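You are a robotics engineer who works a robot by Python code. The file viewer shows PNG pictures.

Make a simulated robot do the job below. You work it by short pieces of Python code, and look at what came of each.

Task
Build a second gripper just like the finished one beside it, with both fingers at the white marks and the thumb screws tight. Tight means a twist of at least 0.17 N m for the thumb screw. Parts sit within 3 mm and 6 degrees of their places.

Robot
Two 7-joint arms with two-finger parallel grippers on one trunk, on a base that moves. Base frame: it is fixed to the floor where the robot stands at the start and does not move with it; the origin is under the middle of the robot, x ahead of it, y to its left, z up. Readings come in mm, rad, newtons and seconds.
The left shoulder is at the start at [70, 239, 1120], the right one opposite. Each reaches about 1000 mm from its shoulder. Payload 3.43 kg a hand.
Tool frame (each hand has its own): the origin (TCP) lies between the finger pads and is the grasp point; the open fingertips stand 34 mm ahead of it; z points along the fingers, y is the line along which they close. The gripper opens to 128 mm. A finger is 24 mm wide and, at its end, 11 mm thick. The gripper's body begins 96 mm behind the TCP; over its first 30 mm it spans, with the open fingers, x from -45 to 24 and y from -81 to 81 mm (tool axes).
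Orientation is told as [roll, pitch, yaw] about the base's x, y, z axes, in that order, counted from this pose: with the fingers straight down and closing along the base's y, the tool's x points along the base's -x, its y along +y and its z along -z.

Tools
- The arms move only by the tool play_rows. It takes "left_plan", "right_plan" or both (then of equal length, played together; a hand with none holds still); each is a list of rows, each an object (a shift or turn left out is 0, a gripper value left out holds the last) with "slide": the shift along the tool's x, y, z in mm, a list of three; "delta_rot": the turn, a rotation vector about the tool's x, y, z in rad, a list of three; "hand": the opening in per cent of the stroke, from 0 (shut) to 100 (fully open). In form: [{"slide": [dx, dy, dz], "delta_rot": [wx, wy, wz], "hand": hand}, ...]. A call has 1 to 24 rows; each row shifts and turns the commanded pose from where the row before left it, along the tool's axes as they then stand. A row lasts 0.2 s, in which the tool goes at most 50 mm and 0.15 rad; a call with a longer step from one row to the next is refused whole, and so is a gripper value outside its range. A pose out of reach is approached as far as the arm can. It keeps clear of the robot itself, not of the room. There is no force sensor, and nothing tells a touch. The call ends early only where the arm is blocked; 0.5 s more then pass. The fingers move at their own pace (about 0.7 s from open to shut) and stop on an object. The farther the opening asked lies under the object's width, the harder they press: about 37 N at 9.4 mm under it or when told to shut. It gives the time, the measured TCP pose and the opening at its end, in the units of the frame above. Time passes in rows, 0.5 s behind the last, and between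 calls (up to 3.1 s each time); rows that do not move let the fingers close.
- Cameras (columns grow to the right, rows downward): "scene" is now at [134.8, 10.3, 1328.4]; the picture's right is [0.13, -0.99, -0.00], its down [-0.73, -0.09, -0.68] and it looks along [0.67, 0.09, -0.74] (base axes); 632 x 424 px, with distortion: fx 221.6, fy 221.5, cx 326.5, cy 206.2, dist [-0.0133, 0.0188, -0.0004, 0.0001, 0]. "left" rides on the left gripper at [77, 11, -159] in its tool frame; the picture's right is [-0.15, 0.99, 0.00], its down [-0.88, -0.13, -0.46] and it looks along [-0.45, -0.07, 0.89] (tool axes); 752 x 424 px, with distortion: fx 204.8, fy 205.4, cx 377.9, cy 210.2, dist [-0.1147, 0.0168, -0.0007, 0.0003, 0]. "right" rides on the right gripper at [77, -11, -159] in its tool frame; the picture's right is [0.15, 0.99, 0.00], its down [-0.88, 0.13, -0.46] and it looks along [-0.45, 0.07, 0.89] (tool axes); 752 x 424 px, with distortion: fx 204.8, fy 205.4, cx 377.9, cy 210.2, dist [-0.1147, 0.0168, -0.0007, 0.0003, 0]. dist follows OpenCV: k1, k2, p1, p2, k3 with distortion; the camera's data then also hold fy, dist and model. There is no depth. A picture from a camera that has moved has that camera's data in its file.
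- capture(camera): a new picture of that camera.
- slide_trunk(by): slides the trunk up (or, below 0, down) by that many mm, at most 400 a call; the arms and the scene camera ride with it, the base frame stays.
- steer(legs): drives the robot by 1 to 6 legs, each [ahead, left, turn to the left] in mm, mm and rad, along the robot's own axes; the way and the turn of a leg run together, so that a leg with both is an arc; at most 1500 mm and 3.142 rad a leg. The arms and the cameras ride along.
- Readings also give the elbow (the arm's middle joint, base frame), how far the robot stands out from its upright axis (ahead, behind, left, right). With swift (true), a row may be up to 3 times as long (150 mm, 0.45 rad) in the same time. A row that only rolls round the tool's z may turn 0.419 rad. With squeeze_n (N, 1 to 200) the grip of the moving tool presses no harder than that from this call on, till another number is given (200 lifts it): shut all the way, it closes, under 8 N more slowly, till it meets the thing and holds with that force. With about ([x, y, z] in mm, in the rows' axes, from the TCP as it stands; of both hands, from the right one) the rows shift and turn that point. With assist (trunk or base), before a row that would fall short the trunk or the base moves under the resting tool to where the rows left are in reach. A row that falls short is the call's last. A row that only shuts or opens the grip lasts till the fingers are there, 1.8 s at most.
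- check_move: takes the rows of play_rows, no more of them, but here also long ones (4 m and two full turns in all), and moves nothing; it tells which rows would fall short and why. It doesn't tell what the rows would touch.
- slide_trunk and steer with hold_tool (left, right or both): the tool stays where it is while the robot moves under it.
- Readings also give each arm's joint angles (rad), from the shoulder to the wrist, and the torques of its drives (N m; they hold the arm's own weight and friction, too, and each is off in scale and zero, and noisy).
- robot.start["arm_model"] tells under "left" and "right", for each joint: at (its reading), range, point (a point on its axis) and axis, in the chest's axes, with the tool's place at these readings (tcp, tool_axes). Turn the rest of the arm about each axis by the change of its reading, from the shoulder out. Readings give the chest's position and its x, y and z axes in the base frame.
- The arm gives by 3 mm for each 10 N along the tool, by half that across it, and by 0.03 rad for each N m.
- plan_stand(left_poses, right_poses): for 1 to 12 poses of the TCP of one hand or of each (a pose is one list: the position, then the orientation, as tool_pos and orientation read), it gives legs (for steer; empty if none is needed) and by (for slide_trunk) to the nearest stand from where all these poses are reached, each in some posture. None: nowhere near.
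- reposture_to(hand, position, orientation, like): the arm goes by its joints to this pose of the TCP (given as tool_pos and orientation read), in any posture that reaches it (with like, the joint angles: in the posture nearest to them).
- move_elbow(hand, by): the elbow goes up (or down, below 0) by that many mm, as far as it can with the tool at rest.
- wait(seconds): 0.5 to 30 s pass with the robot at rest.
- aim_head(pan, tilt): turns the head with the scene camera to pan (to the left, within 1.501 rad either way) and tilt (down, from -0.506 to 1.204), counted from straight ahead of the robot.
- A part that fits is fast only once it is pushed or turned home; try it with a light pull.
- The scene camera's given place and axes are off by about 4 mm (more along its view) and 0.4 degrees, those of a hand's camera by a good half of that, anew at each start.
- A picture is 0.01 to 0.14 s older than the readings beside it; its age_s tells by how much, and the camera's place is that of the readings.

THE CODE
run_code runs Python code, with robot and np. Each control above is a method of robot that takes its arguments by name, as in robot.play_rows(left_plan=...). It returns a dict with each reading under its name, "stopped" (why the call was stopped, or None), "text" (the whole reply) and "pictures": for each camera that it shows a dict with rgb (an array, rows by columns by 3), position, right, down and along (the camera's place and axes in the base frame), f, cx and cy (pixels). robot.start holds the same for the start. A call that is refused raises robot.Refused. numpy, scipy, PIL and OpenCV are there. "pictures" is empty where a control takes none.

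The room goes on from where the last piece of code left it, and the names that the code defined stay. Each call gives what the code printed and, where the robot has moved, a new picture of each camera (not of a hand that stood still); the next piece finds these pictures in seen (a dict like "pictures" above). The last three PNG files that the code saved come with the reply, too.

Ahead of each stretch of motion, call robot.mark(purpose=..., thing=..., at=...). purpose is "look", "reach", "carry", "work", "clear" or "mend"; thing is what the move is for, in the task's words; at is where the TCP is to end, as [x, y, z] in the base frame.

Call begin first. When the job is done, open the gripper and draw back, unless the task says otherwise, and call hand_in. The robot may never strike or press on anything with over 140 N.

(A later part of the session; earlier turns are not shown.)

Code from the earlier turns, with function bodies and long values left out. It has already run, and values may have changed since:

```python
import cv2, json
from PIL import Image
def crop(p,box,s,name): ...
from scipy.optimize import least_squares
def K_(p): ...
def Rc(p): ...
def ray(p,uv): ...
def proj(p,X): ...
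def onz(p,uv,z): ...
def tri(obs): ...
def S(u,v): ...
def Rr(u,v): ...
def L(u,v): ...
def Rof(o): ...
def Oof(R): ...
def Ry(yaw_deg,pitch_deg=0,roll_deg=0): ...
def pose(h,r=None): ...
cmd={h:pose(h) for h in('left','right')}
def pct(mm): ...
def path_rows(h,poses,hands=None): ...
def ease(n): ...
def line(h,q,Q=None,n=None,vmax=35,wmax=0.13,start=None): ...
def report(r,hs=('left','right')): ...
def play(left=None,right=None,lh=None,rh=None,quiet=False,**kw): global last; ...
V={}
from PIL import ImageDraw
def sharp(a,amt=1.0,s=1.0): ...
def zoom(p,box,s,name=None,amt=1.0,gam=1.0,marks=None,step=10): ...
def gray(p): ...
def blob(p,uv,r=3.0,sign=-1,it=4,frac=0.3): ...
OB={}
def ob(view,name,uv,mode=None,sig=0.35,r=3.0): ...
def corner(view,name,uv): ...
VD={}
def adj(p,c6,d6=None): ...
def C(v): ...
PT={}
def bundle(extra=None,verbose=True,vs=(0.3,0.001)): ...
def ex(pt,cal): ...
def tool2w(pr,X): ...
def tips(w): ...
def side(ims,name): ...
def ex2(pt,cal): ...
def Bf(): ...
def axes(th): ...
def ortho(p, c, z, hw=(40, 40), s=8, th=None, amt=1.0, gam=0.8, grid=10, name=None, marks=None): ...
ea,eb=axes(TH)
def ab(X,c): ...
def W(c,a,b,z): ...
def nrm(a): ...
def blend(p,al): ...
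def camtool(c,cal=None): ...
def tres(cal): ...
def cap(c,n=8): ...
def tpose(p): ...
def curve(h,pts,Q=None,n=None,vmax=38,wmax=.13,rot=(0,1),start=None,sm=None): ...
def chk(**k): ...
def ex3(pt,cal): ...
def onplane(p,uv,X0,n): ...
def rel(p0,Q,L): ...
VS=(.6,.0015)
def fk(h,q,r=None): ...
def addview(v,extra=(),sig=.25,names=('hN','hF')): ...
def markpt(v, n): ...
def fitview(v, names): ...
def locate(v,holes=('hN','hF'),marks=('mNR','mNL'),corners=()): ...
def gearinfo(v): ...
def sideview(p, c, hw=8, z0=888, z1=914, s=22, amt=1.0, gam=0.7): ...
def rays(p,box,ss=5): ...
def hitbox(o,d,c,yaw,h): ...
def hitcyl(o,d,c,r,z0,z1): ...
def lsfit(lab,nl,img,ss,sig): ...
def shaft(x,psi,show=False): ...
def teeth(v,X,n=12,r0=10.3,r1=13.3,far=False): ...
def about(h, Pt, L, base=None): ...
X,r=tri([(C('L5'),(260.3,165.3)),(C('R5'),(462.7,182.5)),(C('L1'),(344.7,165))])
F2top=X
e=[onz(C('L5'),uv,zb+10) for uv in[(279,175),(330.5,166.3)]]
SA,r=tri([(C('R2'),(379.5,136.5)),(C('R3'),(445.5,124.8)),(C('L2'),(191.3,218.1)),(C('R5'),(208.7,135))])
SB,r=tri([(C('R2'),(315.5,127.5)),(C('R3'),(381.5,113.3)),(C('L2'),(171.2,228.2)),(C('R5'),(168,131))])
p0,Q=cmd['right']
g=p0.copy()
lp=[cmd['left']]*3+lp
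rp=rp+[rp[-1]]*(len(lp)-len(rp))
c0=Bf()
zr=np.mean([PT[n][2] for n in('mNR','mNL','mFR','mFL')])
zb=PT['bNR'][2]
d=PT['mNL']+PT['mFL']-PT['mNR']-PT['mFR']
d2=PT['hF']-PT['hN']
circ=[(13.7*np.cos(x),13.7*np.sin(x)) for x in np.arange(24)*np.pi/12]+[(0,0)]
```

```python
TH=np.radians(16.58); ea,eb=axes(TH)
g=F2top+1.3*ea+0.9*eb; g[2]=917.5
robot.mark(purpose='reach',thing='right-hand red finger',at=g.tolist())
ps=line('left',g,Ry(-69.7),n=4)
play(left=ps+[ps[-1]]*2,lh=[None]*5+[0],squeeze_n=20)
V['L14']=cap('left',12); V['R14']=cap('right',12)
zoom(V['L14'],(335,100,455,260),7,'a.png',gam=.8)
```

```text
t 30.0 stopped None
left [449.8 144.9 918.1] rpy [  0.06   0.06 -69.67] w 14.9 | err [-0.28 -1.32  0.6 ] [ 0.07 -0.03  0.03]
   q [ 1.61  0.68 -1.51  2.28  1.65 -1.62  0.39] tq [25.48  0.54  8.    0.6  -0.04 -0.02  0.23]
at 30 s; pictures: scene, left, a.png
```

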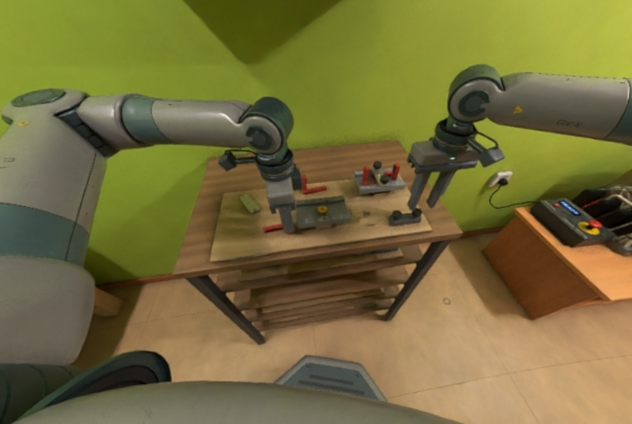

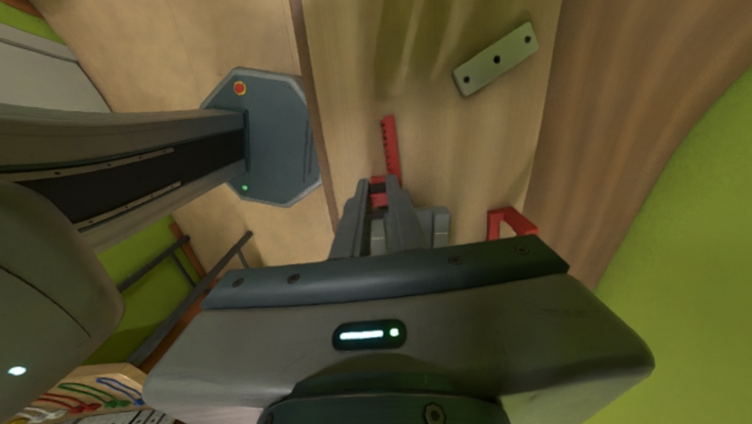

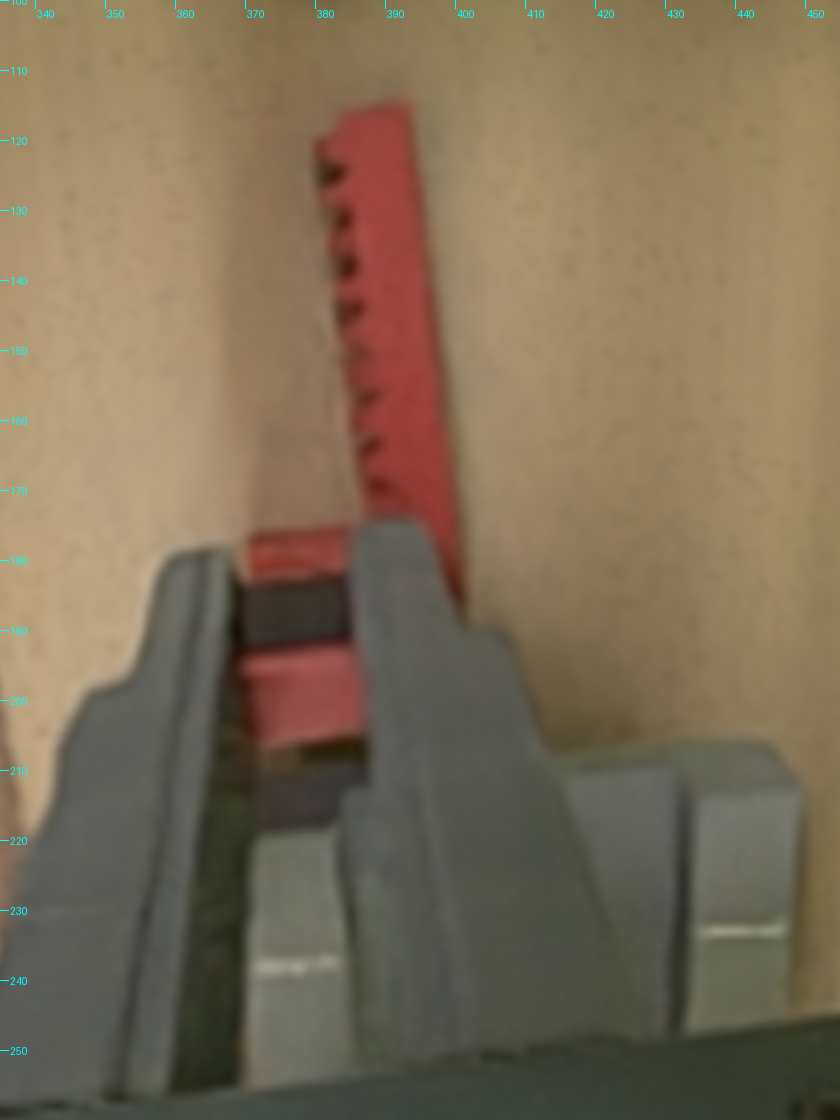

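```python
locate('L14',('cN','cM','cF'),('mNL','mFL'))
t14,R14=tpose('L14'); print(t14,np.degrees(Oof(R14)))
def sample(p,X,amt=0):
    uv=proj(p,X.reshape(-1,3)).reshape(*X.shape[:-1],2).astype(np.float32)
    return cv2.remap(sharp(p['f32'],amt).astype(np.float32),uv[...,0],uv[...,1],cv2.INTER_CUBIC)
def planeimg(p,O,e1,e2,r1,r2,s=8,amt=0):
    A,B=np.meshgrid(np.arange(r1[0],r1[1],1/s),np.arange(r2[0],r2[1],1/s),indexing='ij')
    return sample(p,O+A[...,None]*e1+B[...,None]*e2,amt),A,B
def showplane(p,O,e1,e2,r1,r2,s=14,grid=5,gam=.8,marks=(),amt=1):
    # e1 runs down the picture, e2 to the right
    a,A,B=planeimg(p,O,e1,e2,r1,r2,s,amt); im=Image.fromarray(np.clip(255*(np.clip(a,0,255)/255)**gam,0,255).astype(np.uint8)); d=ImageDraw.Draw(im)
    for i in range(-(-int(r1[0])//grid)*grid,int(r1[1]),grid):
        d.text((1,(i-r1[0])*s-5),str(i),fill=(0,255,255))
        for j in range(-(-int(r2[0])//grid)*grid,int(r2[1]),grid):
            x,y=(j-r2[0])*s,(i-r1[0])*s; d.line([(x-1,y),(x+1,y)],fill=(0,255,255)); d.line([(x,y-1),(x,y+1)],fill=(0,255,255))
    for j in range(-(-int(r2[0])//grid)*grid,int(r2[1]),grid): d.text(((j-r2[0])*s,1),str(j),fill=(0,255,255))
    for i,j in marks:
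        x,y=(j-r2[0])*s,(i-r1[0])*s; d.ellipse([x-1.5,y-1.5,x+1.5,y+1.5],fill=(255,0,255))
    return im
def edge(p,O,eu,ew,ur,wr,sign=-1,chan=lambda a:a[...,0]-a[...,1],s=8):
    a,U,Wd=planeimg(p,O,eu,ew,ur,wr,s); f=chan(a); f=cv2.GaussianBlur(f,(0,0),sigmaX=1,sigmaY=s*.7); gr=np.clip(sign*np.gradient(f,axis=1),0,None); gr=np.clip(gr-.35*gr.max(1,keepdims=True),0,None)
    w=(gr*Wd).sum(1)/(gr.sum(1)+1e-9); u=U[:,0]; k=np.polyfit(u,w,1); return k,np.std(w-np.polyval(k,u)),u,w
def phase(p,O,eu,ew,ur,wr,pitch=6.283,chan=lambda a:a[...,0]):
    a,U,Wd=planeimg(p,O,eu,ew,ur,wr,8); f=chan(a).mean(1); u=U[:,0]; f=f-np.polyval(np.polyfit(u,f,2),u)
    z=(-f*np.exp(2j*np.pi*u/pitch)).mean(); return np.angle(z)/2/np.pi*pitch,abs(z)
HR=9.6
ztool=t14[2]-(zb+HR); print('rack top at tool z',ztool)
ct=camtool('left'); ct['f32']=V['L14']['f32']; ex_,ey_,ez_=np.eye(3)
O=np.array([0,0,ztool])
k,sd,u,w=edge(ct,O,ex_,ey_,(10,60),(19,28)); print('back edge',np.degrees(k[0]),np.polyval(k,[0,44]),sd)
for pt in(6.1,6.2,6.283,6.4): 
    ph,am=phase(ct,O,ex_,ey_,(12,62.3),(11.5,13.5),pt); print(pt,ph+pt*round((44-ph)/pt),am)
im=showplane(ct,O,ey_,ex_,(-12,30),(-15,70),17); im.save('a.png')
ztop=t14[2]-F2top[2]; showplane(ct,np.array([0,0,ztop]),ey_,ex_,(-12,12),(-12,12),25,grid=2).save('b.png')
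```

```text
L14 fit [ 0.03 -1.26 -0.61 -1.45 -0.45  0.67] {'cN': [-0.7, 0.0], 'cM': [0.3, -0.4], 'cF': [0.1, 0.2], 'mNL': [-0.1, -0.0], 'mFL': [0.2, -0.1]}
[449.48 146.25 917.51] [  0.15   0.21 -69.65]
rack top at tool z 49.407755073604676
back edge -0.12337613028809148 [24.34 24.25] 0.10112103654050016
6.1 43.95579627317035 5.146550635956403
6.2 44.00972225780248 5.742349837092093
6.283 44.05535523509655 6.030794709464378
6.4 44.1146924386248 6.100073108898583
at 30 s; pictures: a.png, b.png
```

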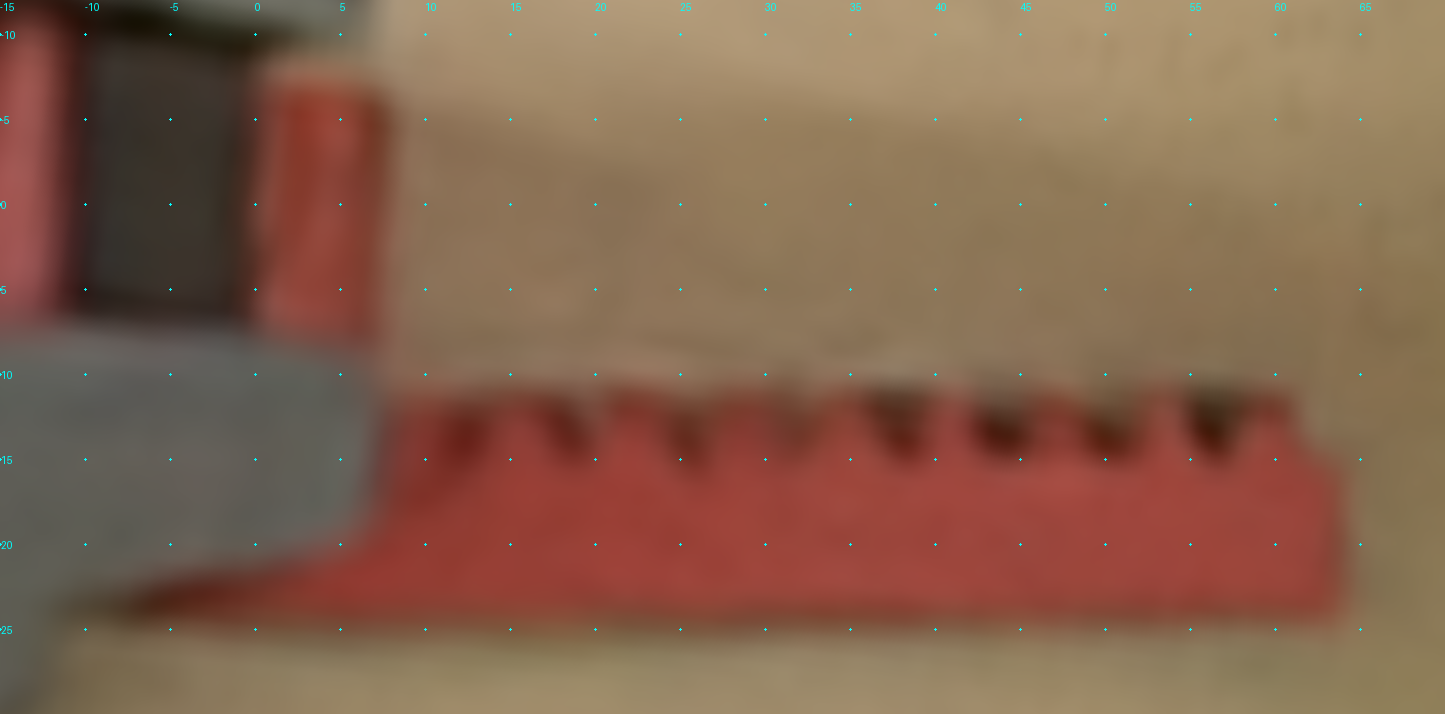

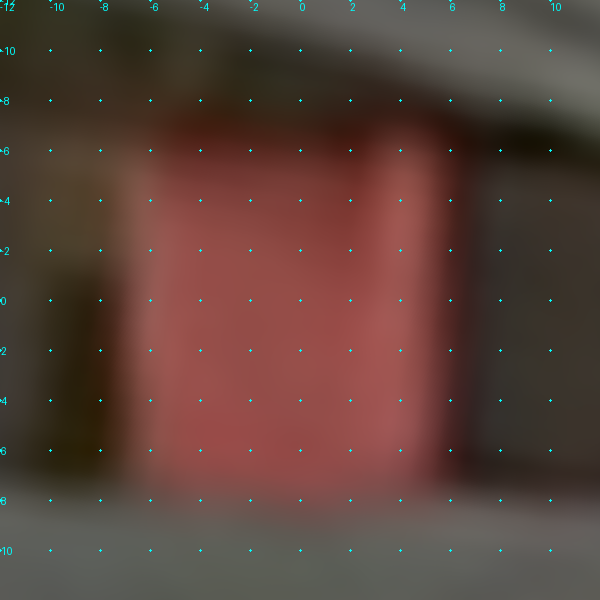

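```python
ZB2=t14[2]-zb
Q=Ry(16.58-90+.1); tgt=W(c0,-0.6,-43.6,zr+4.2+ZB2); print(tgt,ZB2)
p0=cmd['left'][0]
lp=curve('left',[p0+[0,0,72],tgt+[0,0,26],tgt],Q,n=13,rot=(.25,.8))
for q,_ in lp: print(ab(q,c0)-[0,0,ZB2],end='')
chk(left=lp)
robot.mark(purpose='carry',thing='right-hand red finger',at=tgt.tolist())
play(left=lp)
V['L15']=cap('left',12); V['R15']=cap('right',12)
zoom(V['L15'],(325,80,445,230),8,'a.png',gam=.8)
zoom(V['R15'],(490,190,650,280),9,'b.png',gam=.8)
```

```text
[513.62  26.45 966.45] 59.0077550736047
[-27.3   89.26 862.74][-27.19  88.7  871.76][-26.76  86.54 884.97][-25.6   80.81 901.  ][-23.21  68.91 916.63][-19.53  50.6  927.32][-15.25  29.27 931.65][-10.98   8.05 931.93][ -7.07 -11.39 930.32][ -3.8  -27.66 926.32][ -1.56 -38.81 919.42][ -0.7  -43.12 911.65][ -0.6  -43.6  907.44]every row is in reach
t 33.6 stopped None
left [512.7  25.2 967.3] rpy [  0.06   0.17 -73.22] w 14.9 | err [-0.92 -1.25  0.85] [ 0.18 -0.01  0.1 ]
   q [ 1.69  0.36 -1.48  1.93  1.71 -1.66  0.3 ] tq [29.44  1.03  9.02  0.23  0.15 -0.05  0.12]
at 34 s; pictures: scene, left, a.png, b.png
```

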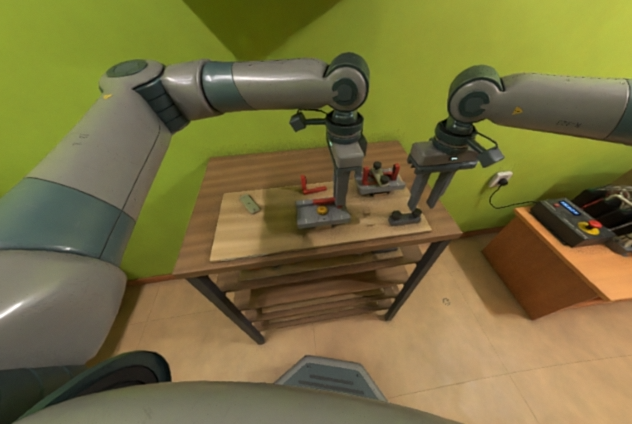

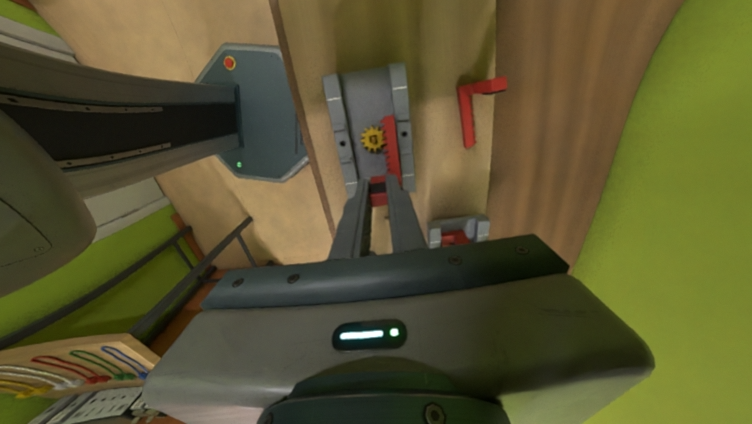

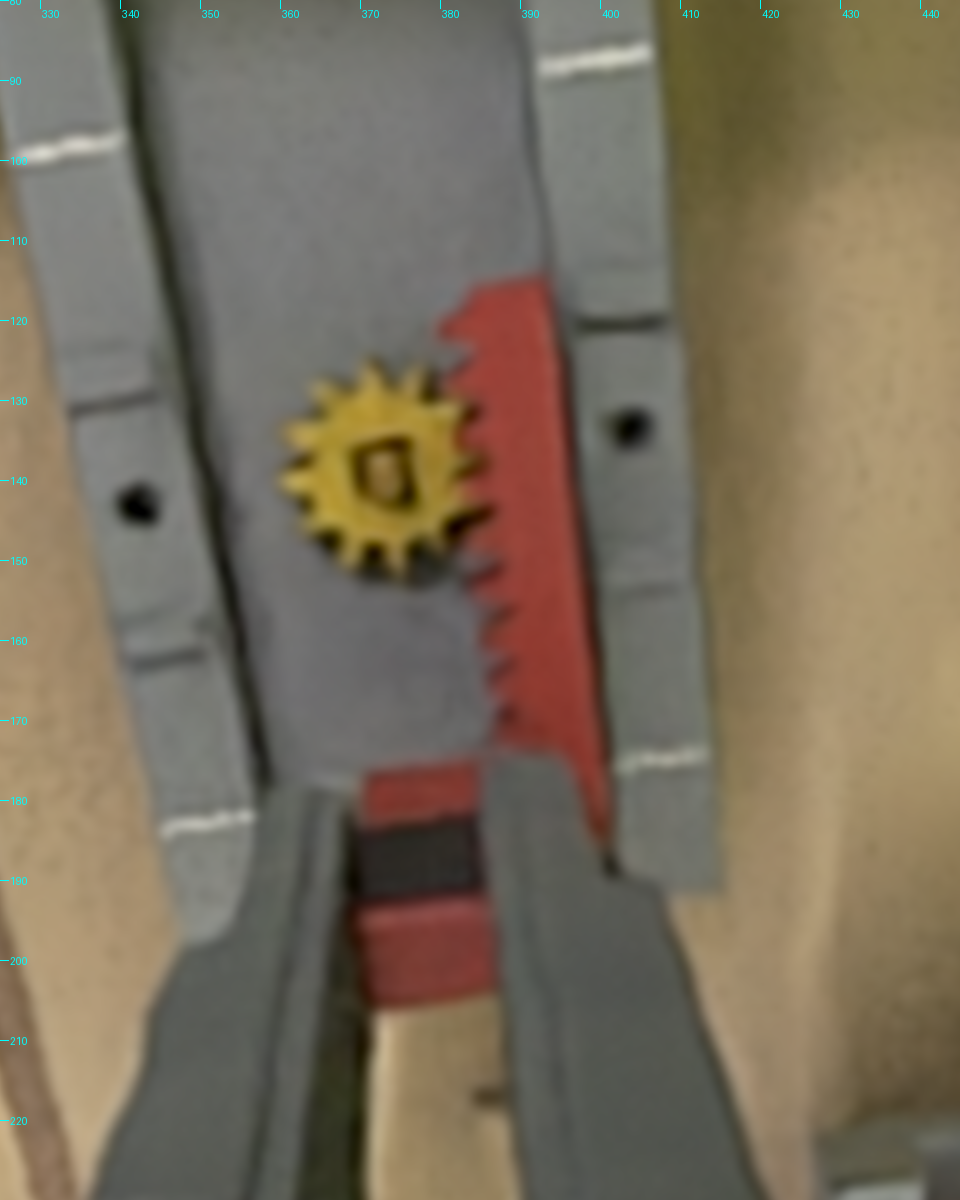

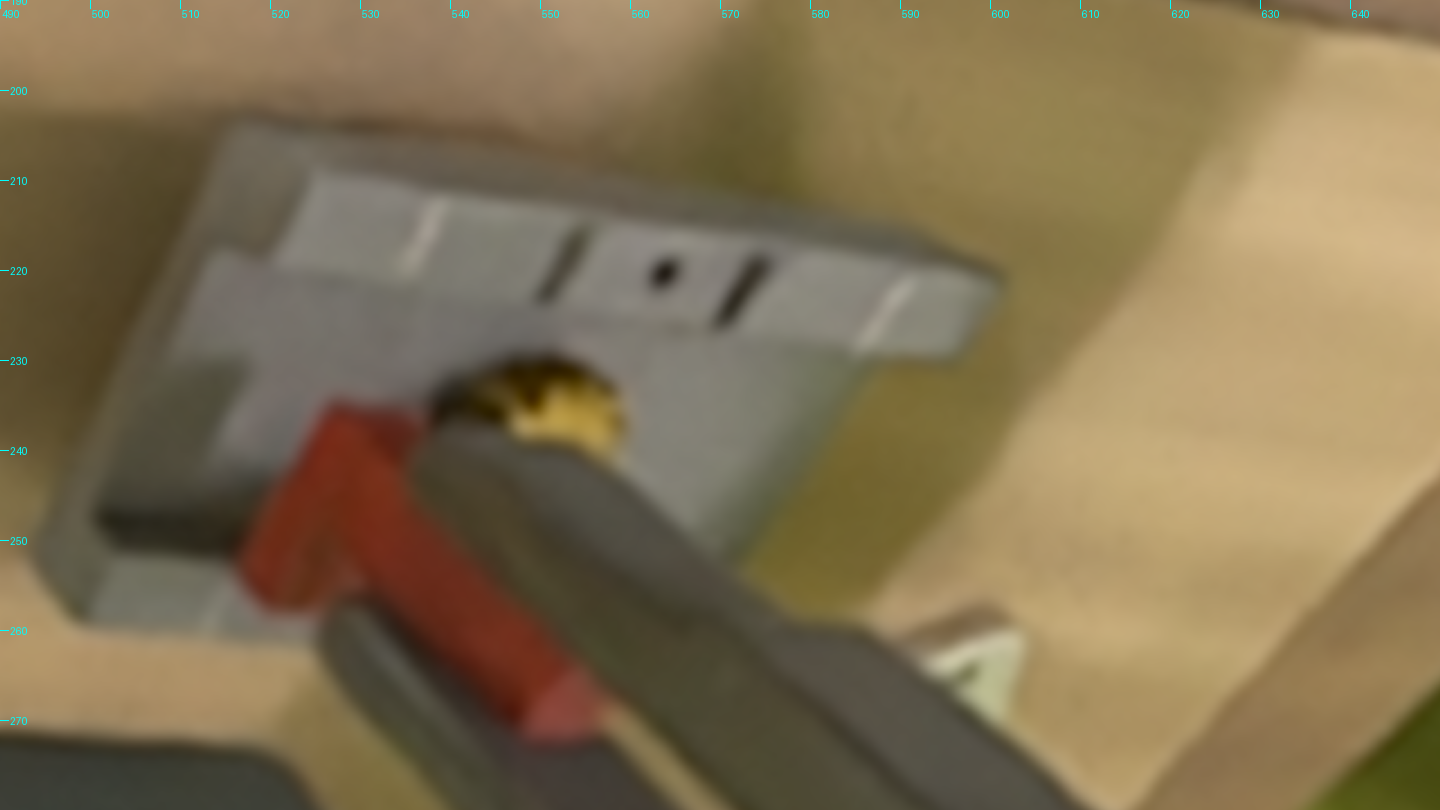

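```python
locate('L15',('hN','hF'),('mNR','mNL','mFR','mFL'))
s=bundle(ex3,False,VS); c0=Bf(); zr=np.mean([PT[n][2] for n in('mNR','mNL','mFR','mFL')])
d=PT['mNL']+PT['mFL']-PT['mNR']-PT['mFR']; TH=np.arctan2(-d[0],d[1]); ea,eb=axes(TH); print(s.cost,c0,zr,np.degrees(TH),VD['L15'])
for n in('mNR','mNL','mFR','mFL','hN','hF'): print(n,ab(PT[n],c0),ab(onz(C('L15'),OB['L15',n][0],PT[n][2]),c0))
def gearfit(v,z=None,half=None):
    z=zr-.3 if z is None else z; O=np.array([c0[0],c0[1],z]); a,A,B=planeimg(C(v),O,ea,eb,(-17,17),(-17,17),8)
    y=a[...,1]-a[...,2]+0*a[...,0]
    def f(x):
        r=np.hypot(A-x[0],B-x[1]); th=np.arctan2(B-x[1],A-x[0])-np.radians(x[2]); t=np.abs((th*12/2/np.pi+.5)%1-.5)*2
        m=cv2.GaussianBlur(np.clip((np.minimum(np.maximum(x[3],x[4]-(t-.2)*x[5]),x[4])-r)*4+.5,0,1).astype(np.float32),(0,0),7)
        w=(np.hypot(A,B)>7)&(np.hypot(A,B)<16.5)
        if half is not None: w&=half(A,B)
        M=np.c_[m[w],np.ones(w.sum()),A[w],B[w]]; return (M@np.linalg.lstsq(M,y[w],rcond=None)[0]-y[w])[::7]
    best=min((least_squares(f,[0,0,p0,10,13.7,8],diff_step=None,x_scale=[1,1,4,1,1,3],jac='3-point') for p0 in(-10,0,10)),key=lambda s:s.cost); return best.x
def rackinfo(v,ZB,sgn=1,ur=(-30,15)):
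    t,R=tpose(v); zt=t[2]-ZB+HR; O=np.array([c0[0],c0[1],zt]); p=C(v)
    k,sd,u,w=edge(p,O,sgn*eb,sgn*ea,ur,(18,28)); 
    print(v,'tcp',ab(t,c0),np.degrees(Oof(R)),'bottom z %.1f'%(zt-HR),'| back edge at heel,gear,tip',np.polyval(k,[-50,0,20]),'yaw %.2f'%-np.degrees(k[0]),'sd %.2f'%sd)
    return O
O=rackinfo('L15',ZB2)
print('gear',gearfit('L15',half=lambda A,B:A<7))
Or=np.array([c0[0],c0[1],zr]); lum=lambda a:a.mean(-1)
for nm,sg,ur in(('far',1,(25,60)),('near',-1,(-60,50))):
    k,sd,u,w=edge(C('L15'),Or,eb,sg*ea,ur,(22,27),sign=1,chan=lum); print(nm,'rail inner edge',np.polyval(k,ur),sd)
    k,sd,u,w=edge(C('L15'),Or,eb,sg*ea,(-60,60),(36,43),sign=1,chan=lambda a:a[...,0]-a[...,2]); print(nm,'rail outer edge',np.polyval(k,[-60,60]),sd)
t,R=tpose('L15'); print('gap',ab(t+R@[44.05,13,ztool],c0),'edge',ab(t+R@[44.05,24.25,ztool],c0))
im=showplane(C('L15'),Or,-ea,-eb,(-42,42),(-68,68),11); im.save('a.png')
```

```text
L15 fit [ 0.08 -1.39 -0.77 -1.85 -0.27  0.34] {'hN': [0.1, -0.1], 'hF': [0.2, 0.3], 'mNR': [-0.0, -0.0], 'mNL': [-0.2, -0.1], 'mFR': [0.1, -0.2], 'mFL': [-0.2, -0.0]}
94.64180523662202 [501.59  68.12 902.89] 903.7014468479441 16.570089405319543 [ 0.02 -0.91 -0.49 -0.   -0.    0.  ]
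mNR [-32.1  -44.19 903.78] [-32.1  -44.26 903.78]
mNL [-32.18  43.94 903.69] [-32.02  43.79 903.69]
mFR [ 32.28 -44.18 903.77] [ 32.21 -44.24 903.77]
mFL [ 32.36  43.96 903.56] [ 32.54  43.93 903.56]
hN [-32.52   0.07 902.91] [-32.69  -0.02 902.91]
hF [ 32.52  -0.07 902.86] [ 32.32   0.21 902.86]
L15 tcp [ -1.32 -43.96 967.57] [  0.07   0.31 -73.18] bottom z 908.6 | back edge at heel,gear,tip [23.37 23.05 22.93] yaw 0.36 sd 0.11
gear [-0.29  0.   -0.31 10.68 13.25 33.86]
far rail inner edge [25.05 24.98] 0.20580617640249854
far rail outer edge [39.99 40.12] 0.1719810063821455
near rail inner edge [24.63 24.3 ] 0.6748845731973306
near rail outer edge [39.78 39.96] 0.1478492268924893
gap [ 11.55   0.42 918.42] edge [ 22.8    0.46 918.44]
at 34 s; pictures: a.png
```

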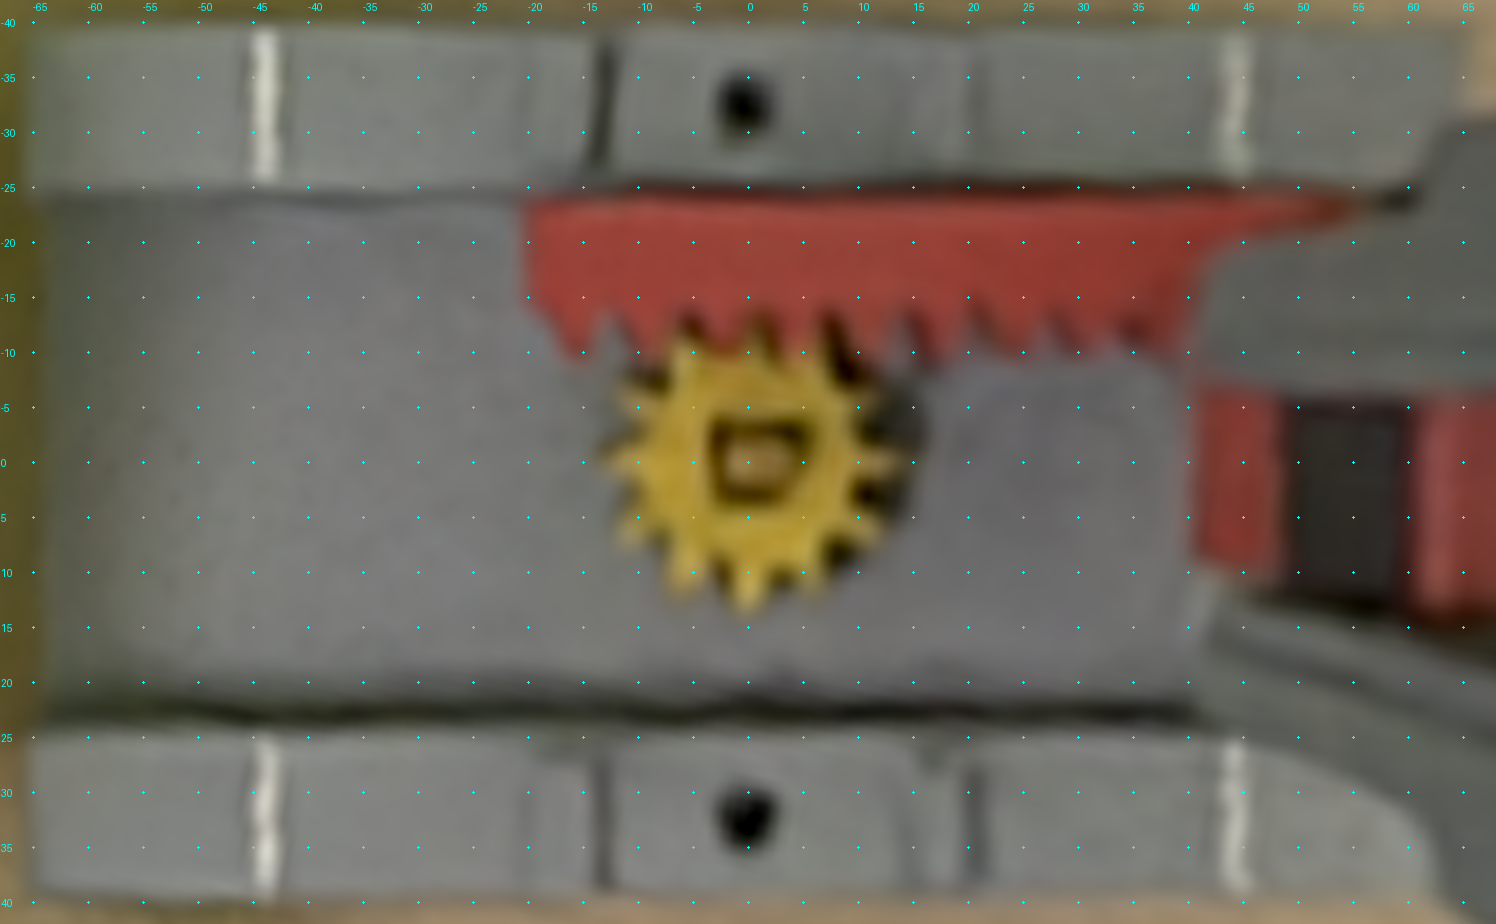

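```python
z0=cmd['left'][0][2]
PG=np.array([30,24,55.])
ps=about('left',PG,[(.7,-.3,z0-.7,-.2),(1.0,-.4,z0-2.2,-.25),(1.0,-.4,z0-4.2,-.25),(1.0,-.4,z0-6.5,-.25),(1.0,-.4,z0-9,-.25)])
robot.mark(purpose='carry',thing='right-hand red finger into the mesh',at=(ps[-1][0]-[0,0,6]).tolist())
play(left=ps)
V['L16']=cap('left',12)
locate('L16',('hN','hF'),('mNR','mNL','mFR','mFL')); rackinfo('L16',ZB2)
t,R=tpose('L16'); print('gap',ab(t+R@[44.05,13,ztool],c0),'edge',ab(t+R@[44.05,24.25,ztool],c0))
showplane(C('L16'),Or,-ea,-eb,(-42,42),(-68,68),11).save('a.png')
```

```text
t 35.1 stopped None
left [515.4  27.8 956.6] rpy [ -0.11   0.17 -73.63] w 14.9 | err [ 0.86  1.39 -0.85] [ 0.13  0.16 -0.05]
   q [ 1.67  0.37 -1.49  1.93  1.7  -1.65  0.29] tq [29.53  1.74  8.89  0.03 -0.37 -0.16  0.08]
L16 fit [-1.39 -0.33 -0.5  -0.5   1.97 -1.22] {'hN': [-0.2, -0.3], 'hF': [-0.1, 0.7], 'mNR': [-1.4, -0.3], 'mNL': [0.2, -0.0], 'mFR': [0.8, 0.1], 'mFL': [-0.0, -0.0]}
L16 tcp [  0.39 -42.56 957.72] [ -0.18   0.28 -73.7 ] bottom z 898.7 | back edge at heel,gear,tip [24.72 24.84 24.89] yaw -0.15 sd 0.10
gap [ 13.44   1.67 908.49] edge [ 24.69   1.61 908.45]
at 35 s; pictures: scene, left, a.png
```

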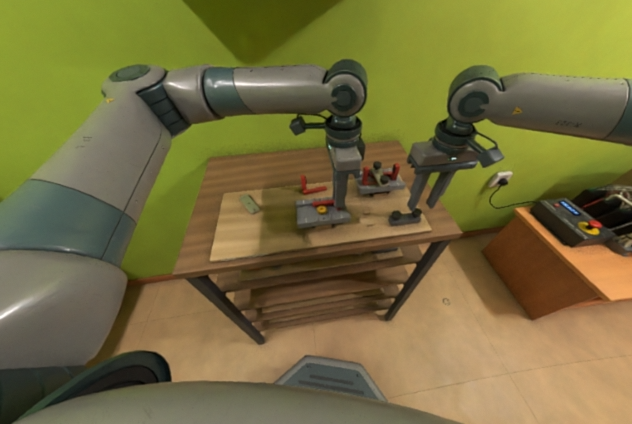

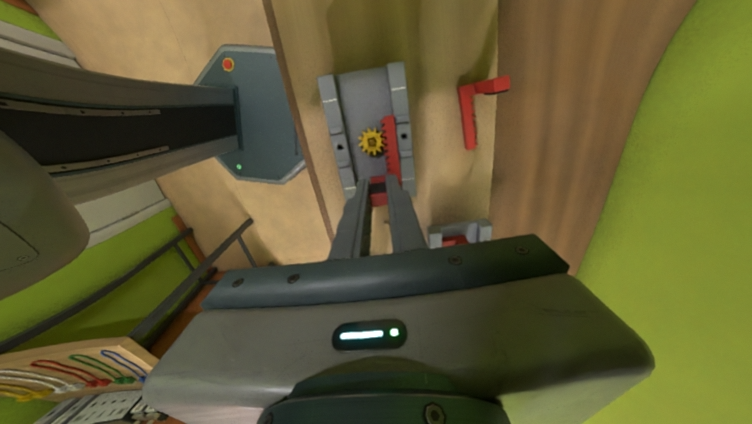

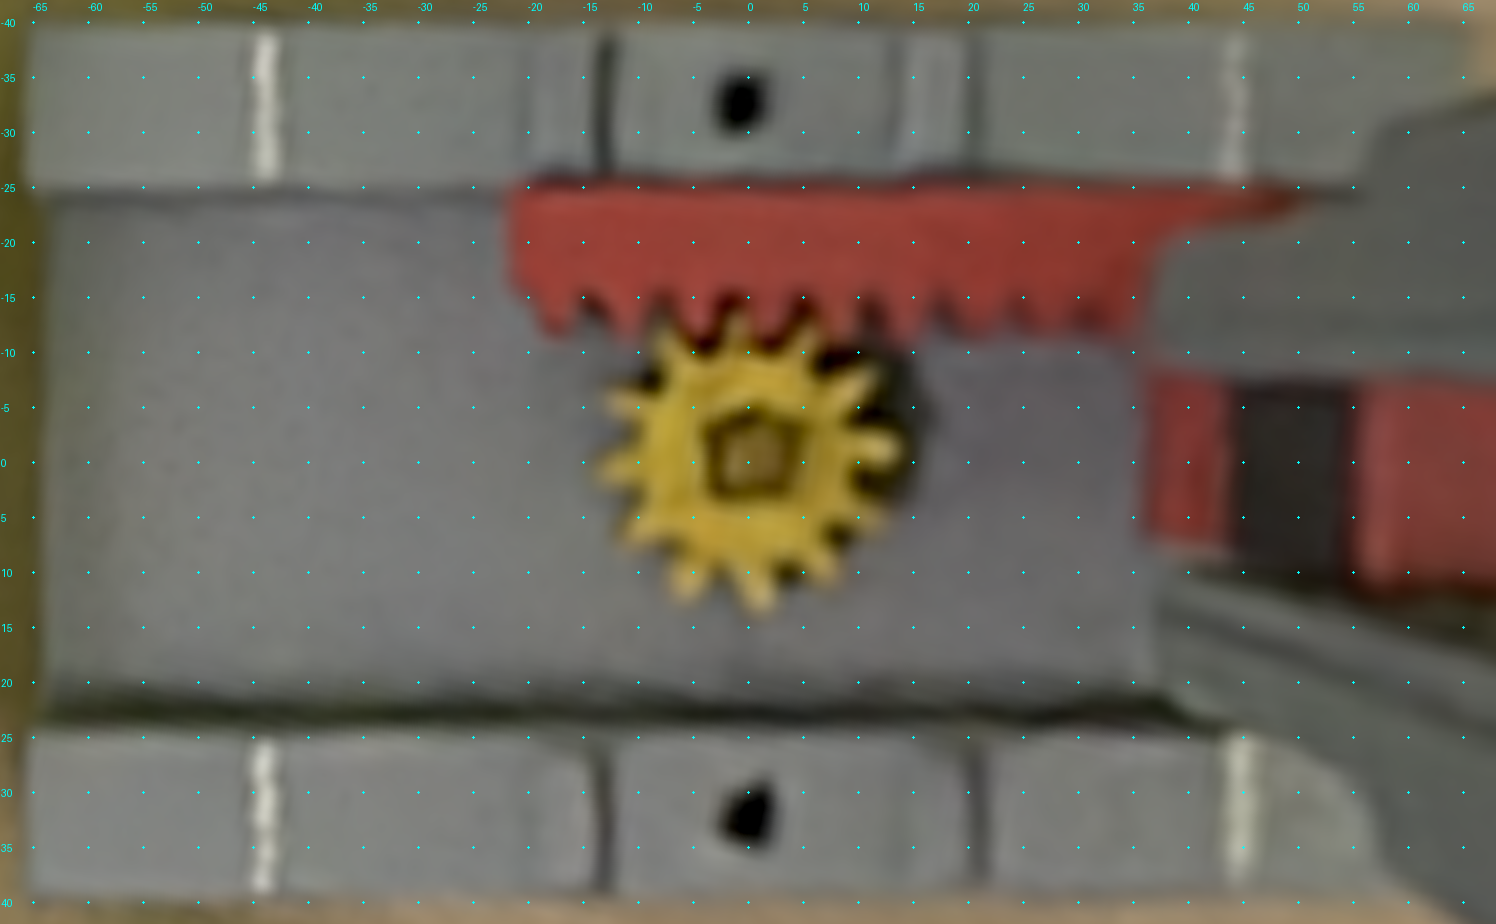

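```python
z0=cmd['left'][0][2]
ps=about('left',PG,[(-.2,-.7,z0-2,0),(-.3,-1.4,z0-4,0),(-.3,-1.7,z0-5.5,0)])
play(left=ps+[ps[-1]]*2,lh=[None]*4+[pct(34)])
V['L17']=cap('left',12); V['R17']=cap('right',12)
locate('L17',('hN','hF'),('mNL','mFR','mFL')); rackinfo('L17',ZB2); print(gearfit('L17',half=lambda A,B:A<7))
showplane(C('L17'),Or,-ea,-eb,(-42,42),(-68,68),11).save('a.png')
side([zoom(V['L15'],(450,65,520,160),8,gam=.8),zoom(V['L13'],(465,180,535,250),10,gam=.8)],'b.png')
zoom(V['R4'],(510,250,600,315),12,'c.png',gam=.8)
```

```text
t 36.3 stopped None
left [515.   25.9 951. ] rpy [ -0.11   0.29 -73.63] w 34.1 | err [ 0.27  1.2  -0.95] [ 0.24  0.19 -0.05]
   q [ 1.66  0.36 -1.49  1.93  1.69 -1.65  0.29] tq [29.44  0.37  8.95  0.1   0.18 -0.07  0.15]
L17 fit [-0.87 -0.47 -0.48 -0.49  1.73 -1.86] {'hN': [-0.1, -0.1], 'hF': [0.3, 0.1], 'mNL': [0.7, -0.4], 'mFR': [-2.2, 4.0], 'mFL': [-0.3, -0.2]}
L17 tcp [ -0.16 -44.53 951.73] [ -0.12   0.37 -73.75] bottom z 892.7 | back edge at heel,gear,tip [23.48 23.64 23.7 ] yaw -0.18 sd 0.08
[-0.04 -0.16  1.72 10.48 13.39 12.47]
at 36 s; pictures: scene, left, a.png, b.png, c.png
```

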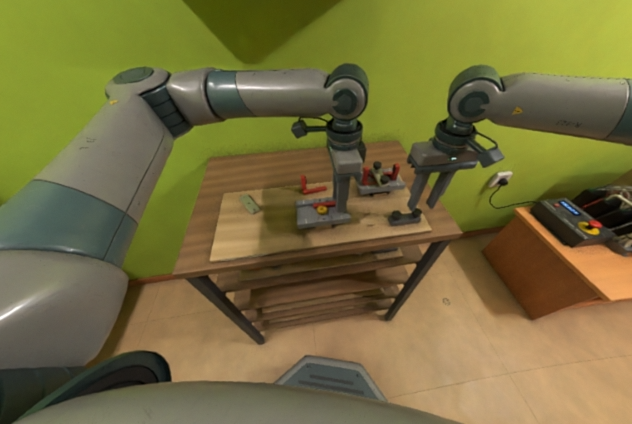

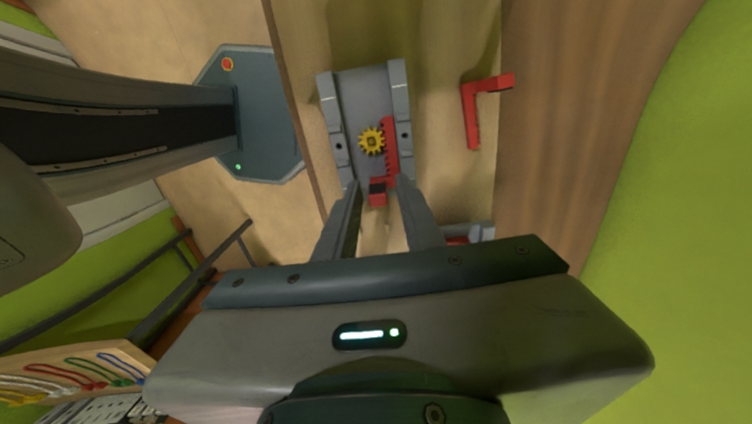

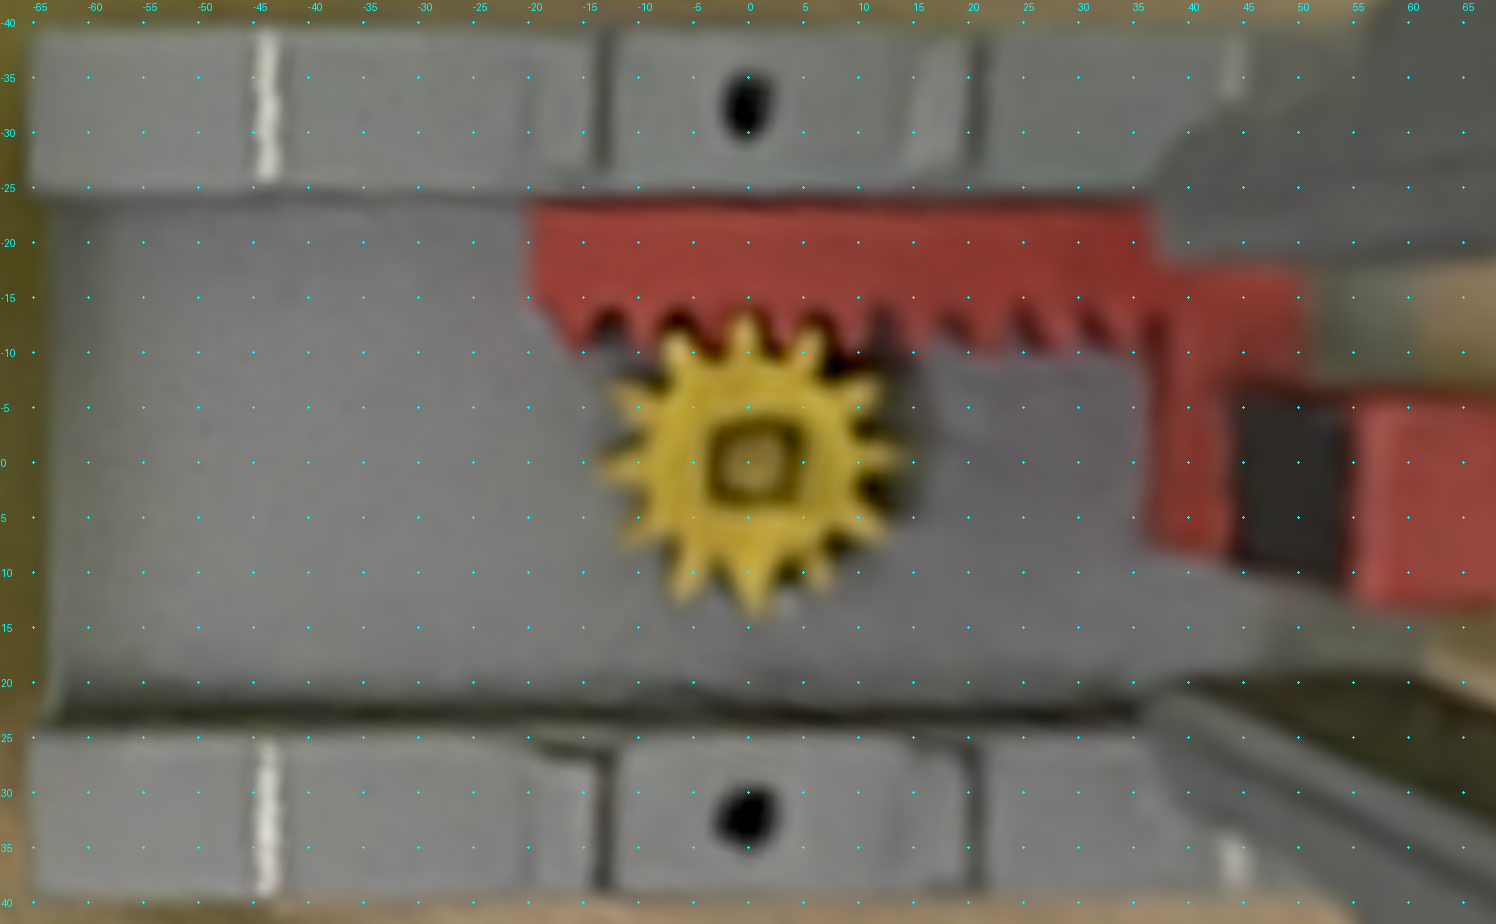

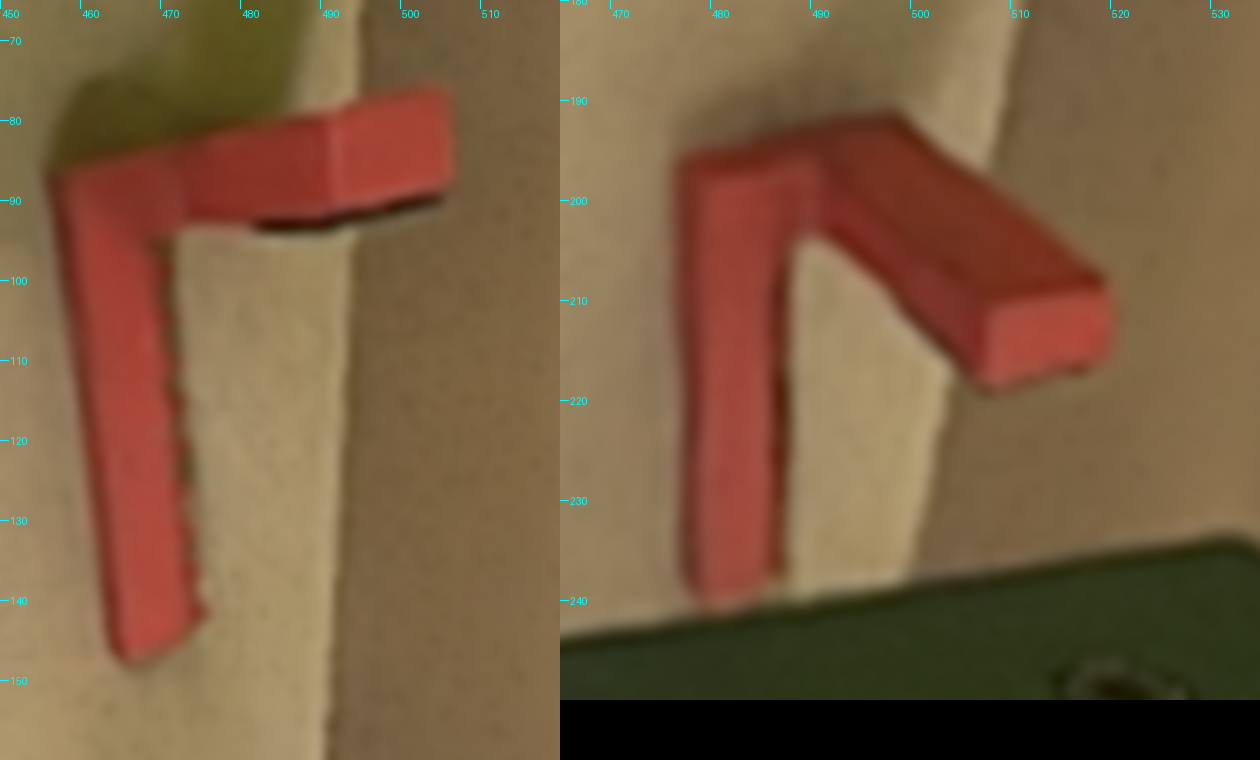

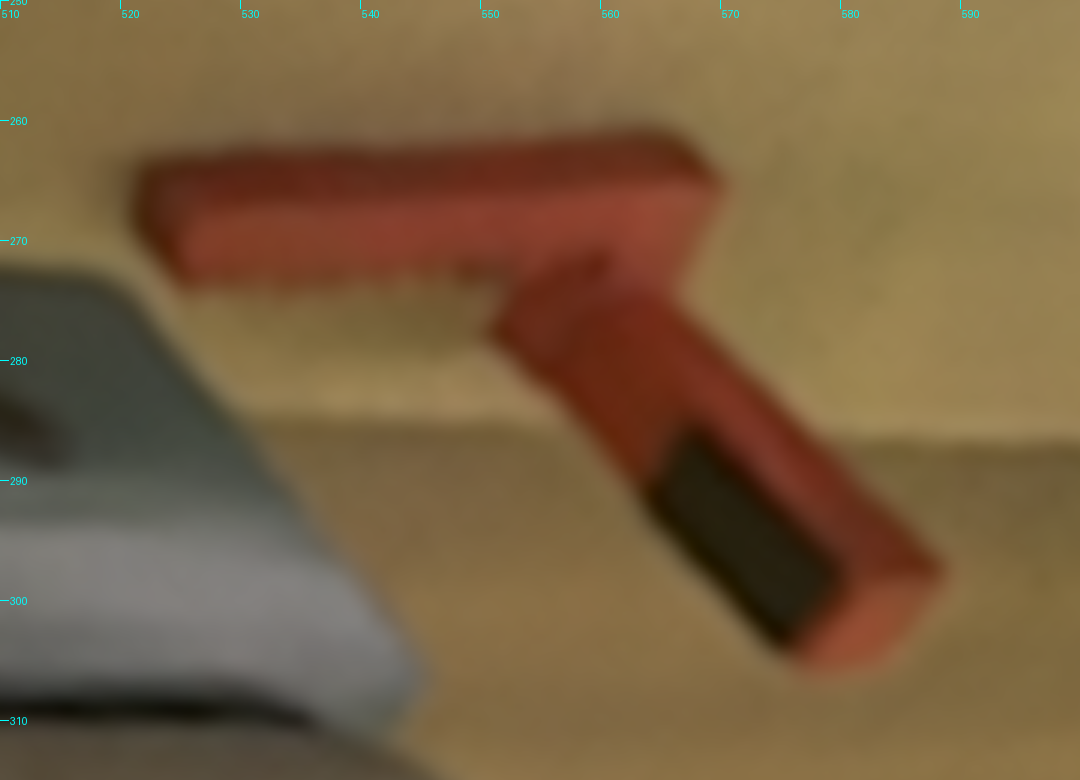

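```python
for k_ in(('L17','mFR'),('L16','mNR'),('L16','mFR')): OB.pop(k_,None)
fitview('L17',['hN','hF','mNL','mFL']); fitview('L16',['hN','hF','mNL','mFL'])
F1top,r=tri([(C('L15'),(499.2,84)),(C('L13'),(513.5,213.5)),(C('R4'),(582,302))]); print(F1top,ab(F1top,c0),r)
zb=PT['bNR'][2]
for v in('L15','L17'):
    k,sd,u,w=edge(C(v),np.array([F1top[0],F1top[1],zb]),-eb,-ea,(0,58),(19,33)); print(v,np.degrees(k[0]),np.polyval(k,0),sd)
yaw1=np.degrees(TH-k[0]); print(yaw1)
p0=cmd['left'][0]; tgt=F1top-1.0*eb; tgt[2]=954
lp=curve('left',[p0+[0,0,52],tgt+[0,0,50],tgt],Ry(yaw1),n=17,rot=(.12,1))
for q,_ in lp: print(ab(q,c0)-[0,0,34],end='')
print(max(np.linalg.norm(r['delta_rot']) for r in path_rows('left',lp)))
```

```text
L17 fit [-0.71 -0.66 -0.28 -0.68  1.07 -0.4 ] {'hN': [-0.3, 0.0], 'hF': [0.1, 0.3], 'mNL': [0.5, -0.4], 'mFL': [-0.4, -0.1]}
L16 fit [-1.36 -0.36 -0.32 -0.56  1.84 -0.67] {'hN': [-0.3, -0.3], 'hF': [-0.1, 0.7], 'mNL': [0.1, -0.1], 'mFL': [0.0, -0.1]}
[613.05 139.72 909.75] [127.25  36.84 909.75] [[-0.9, 0.0], [0.5, 0.0], [-0.1, 0.2]]
L15 -2.3685633096264262 21.470702615479176 0.21499342989639655
L17 -3.2661069579584066 22.150913614105335 0.3816289247824658
19.83619636327795
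[  0.27 -45.33 920.95][  0.74 -45.03 926.97][  2.46 -43.93 935.66][  6.77 -41.18 946.  ][ 14.86 -36.   955.91][ 26.49 -28.57 963.34][ 40.39 -19.69 967.78][ 55.42 -10.08 969.73][ 70.78  -0.26 969.81][ 85.83   9.36 968.13][ 99.82  18.31 964.11][111.69  25.9  957.23][120.17  31.32 947.8 ][124.81  34.28 937.67][126.68  35.48 929.02][127.19  35.8  923.01][127.25  35.84 920.  ]0.13991658442837704
at 36 s; pictures: none, as the robot has not moved
```

```python
yaw1=19.3
lp=curve('left',[p0+[0,0,36],p0+[0,0,52]+15*ea,tgt+[0,0,50],tgt],Ry(yaw1),n=18,rot=(.17,1))
print(max(np.linalg.norm(r['delta_rot']) for r in path_rows('left',lp)))
for q,_ in lp[:7]: print(ab(q,c0)-[0,0,34],end='')
chk(left=lp)
robot.mark(purpose='reach',thing='left-hand red finger',at=[tgt[0],tgt[1],918])
play(left=lp)
V['L18']=cap('left',12); V['R18']=cap('right',12)
zoom(V['L18'],(210,50,450,215),6,'a.png',gam=.8)
zoom(V['R18'],(490,190,650,290),9,'b.png',gam=.8)
```

```text
0.13929826433170392
[  0.23 -45.37 920.87][  0.34 -45.37 926.69][  0.75 -45.37 935.25][  1.98 -45.37 946.29][  5.71 -45.37 959.06][ 17.53 -41.19 966.26][ 31.6  -32.46 968.43]every row is in reach
t 41.0 stopped None
left [612.8 138.4 954. ] rpy [ 0.06  0.11 19.19] w 34.1 | err [-0.53 -0.37  0.  ] [ 0.02  0.13 -0.11]
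   q [ 1.72  0.55 -1.59  1.72  1.7  -1.61  1.51] tq [30.94 -1.31  9.   -0.06  0.1  -0.02  0.16]
at 41 s; pictures: scene, left, a.png, b.png
```

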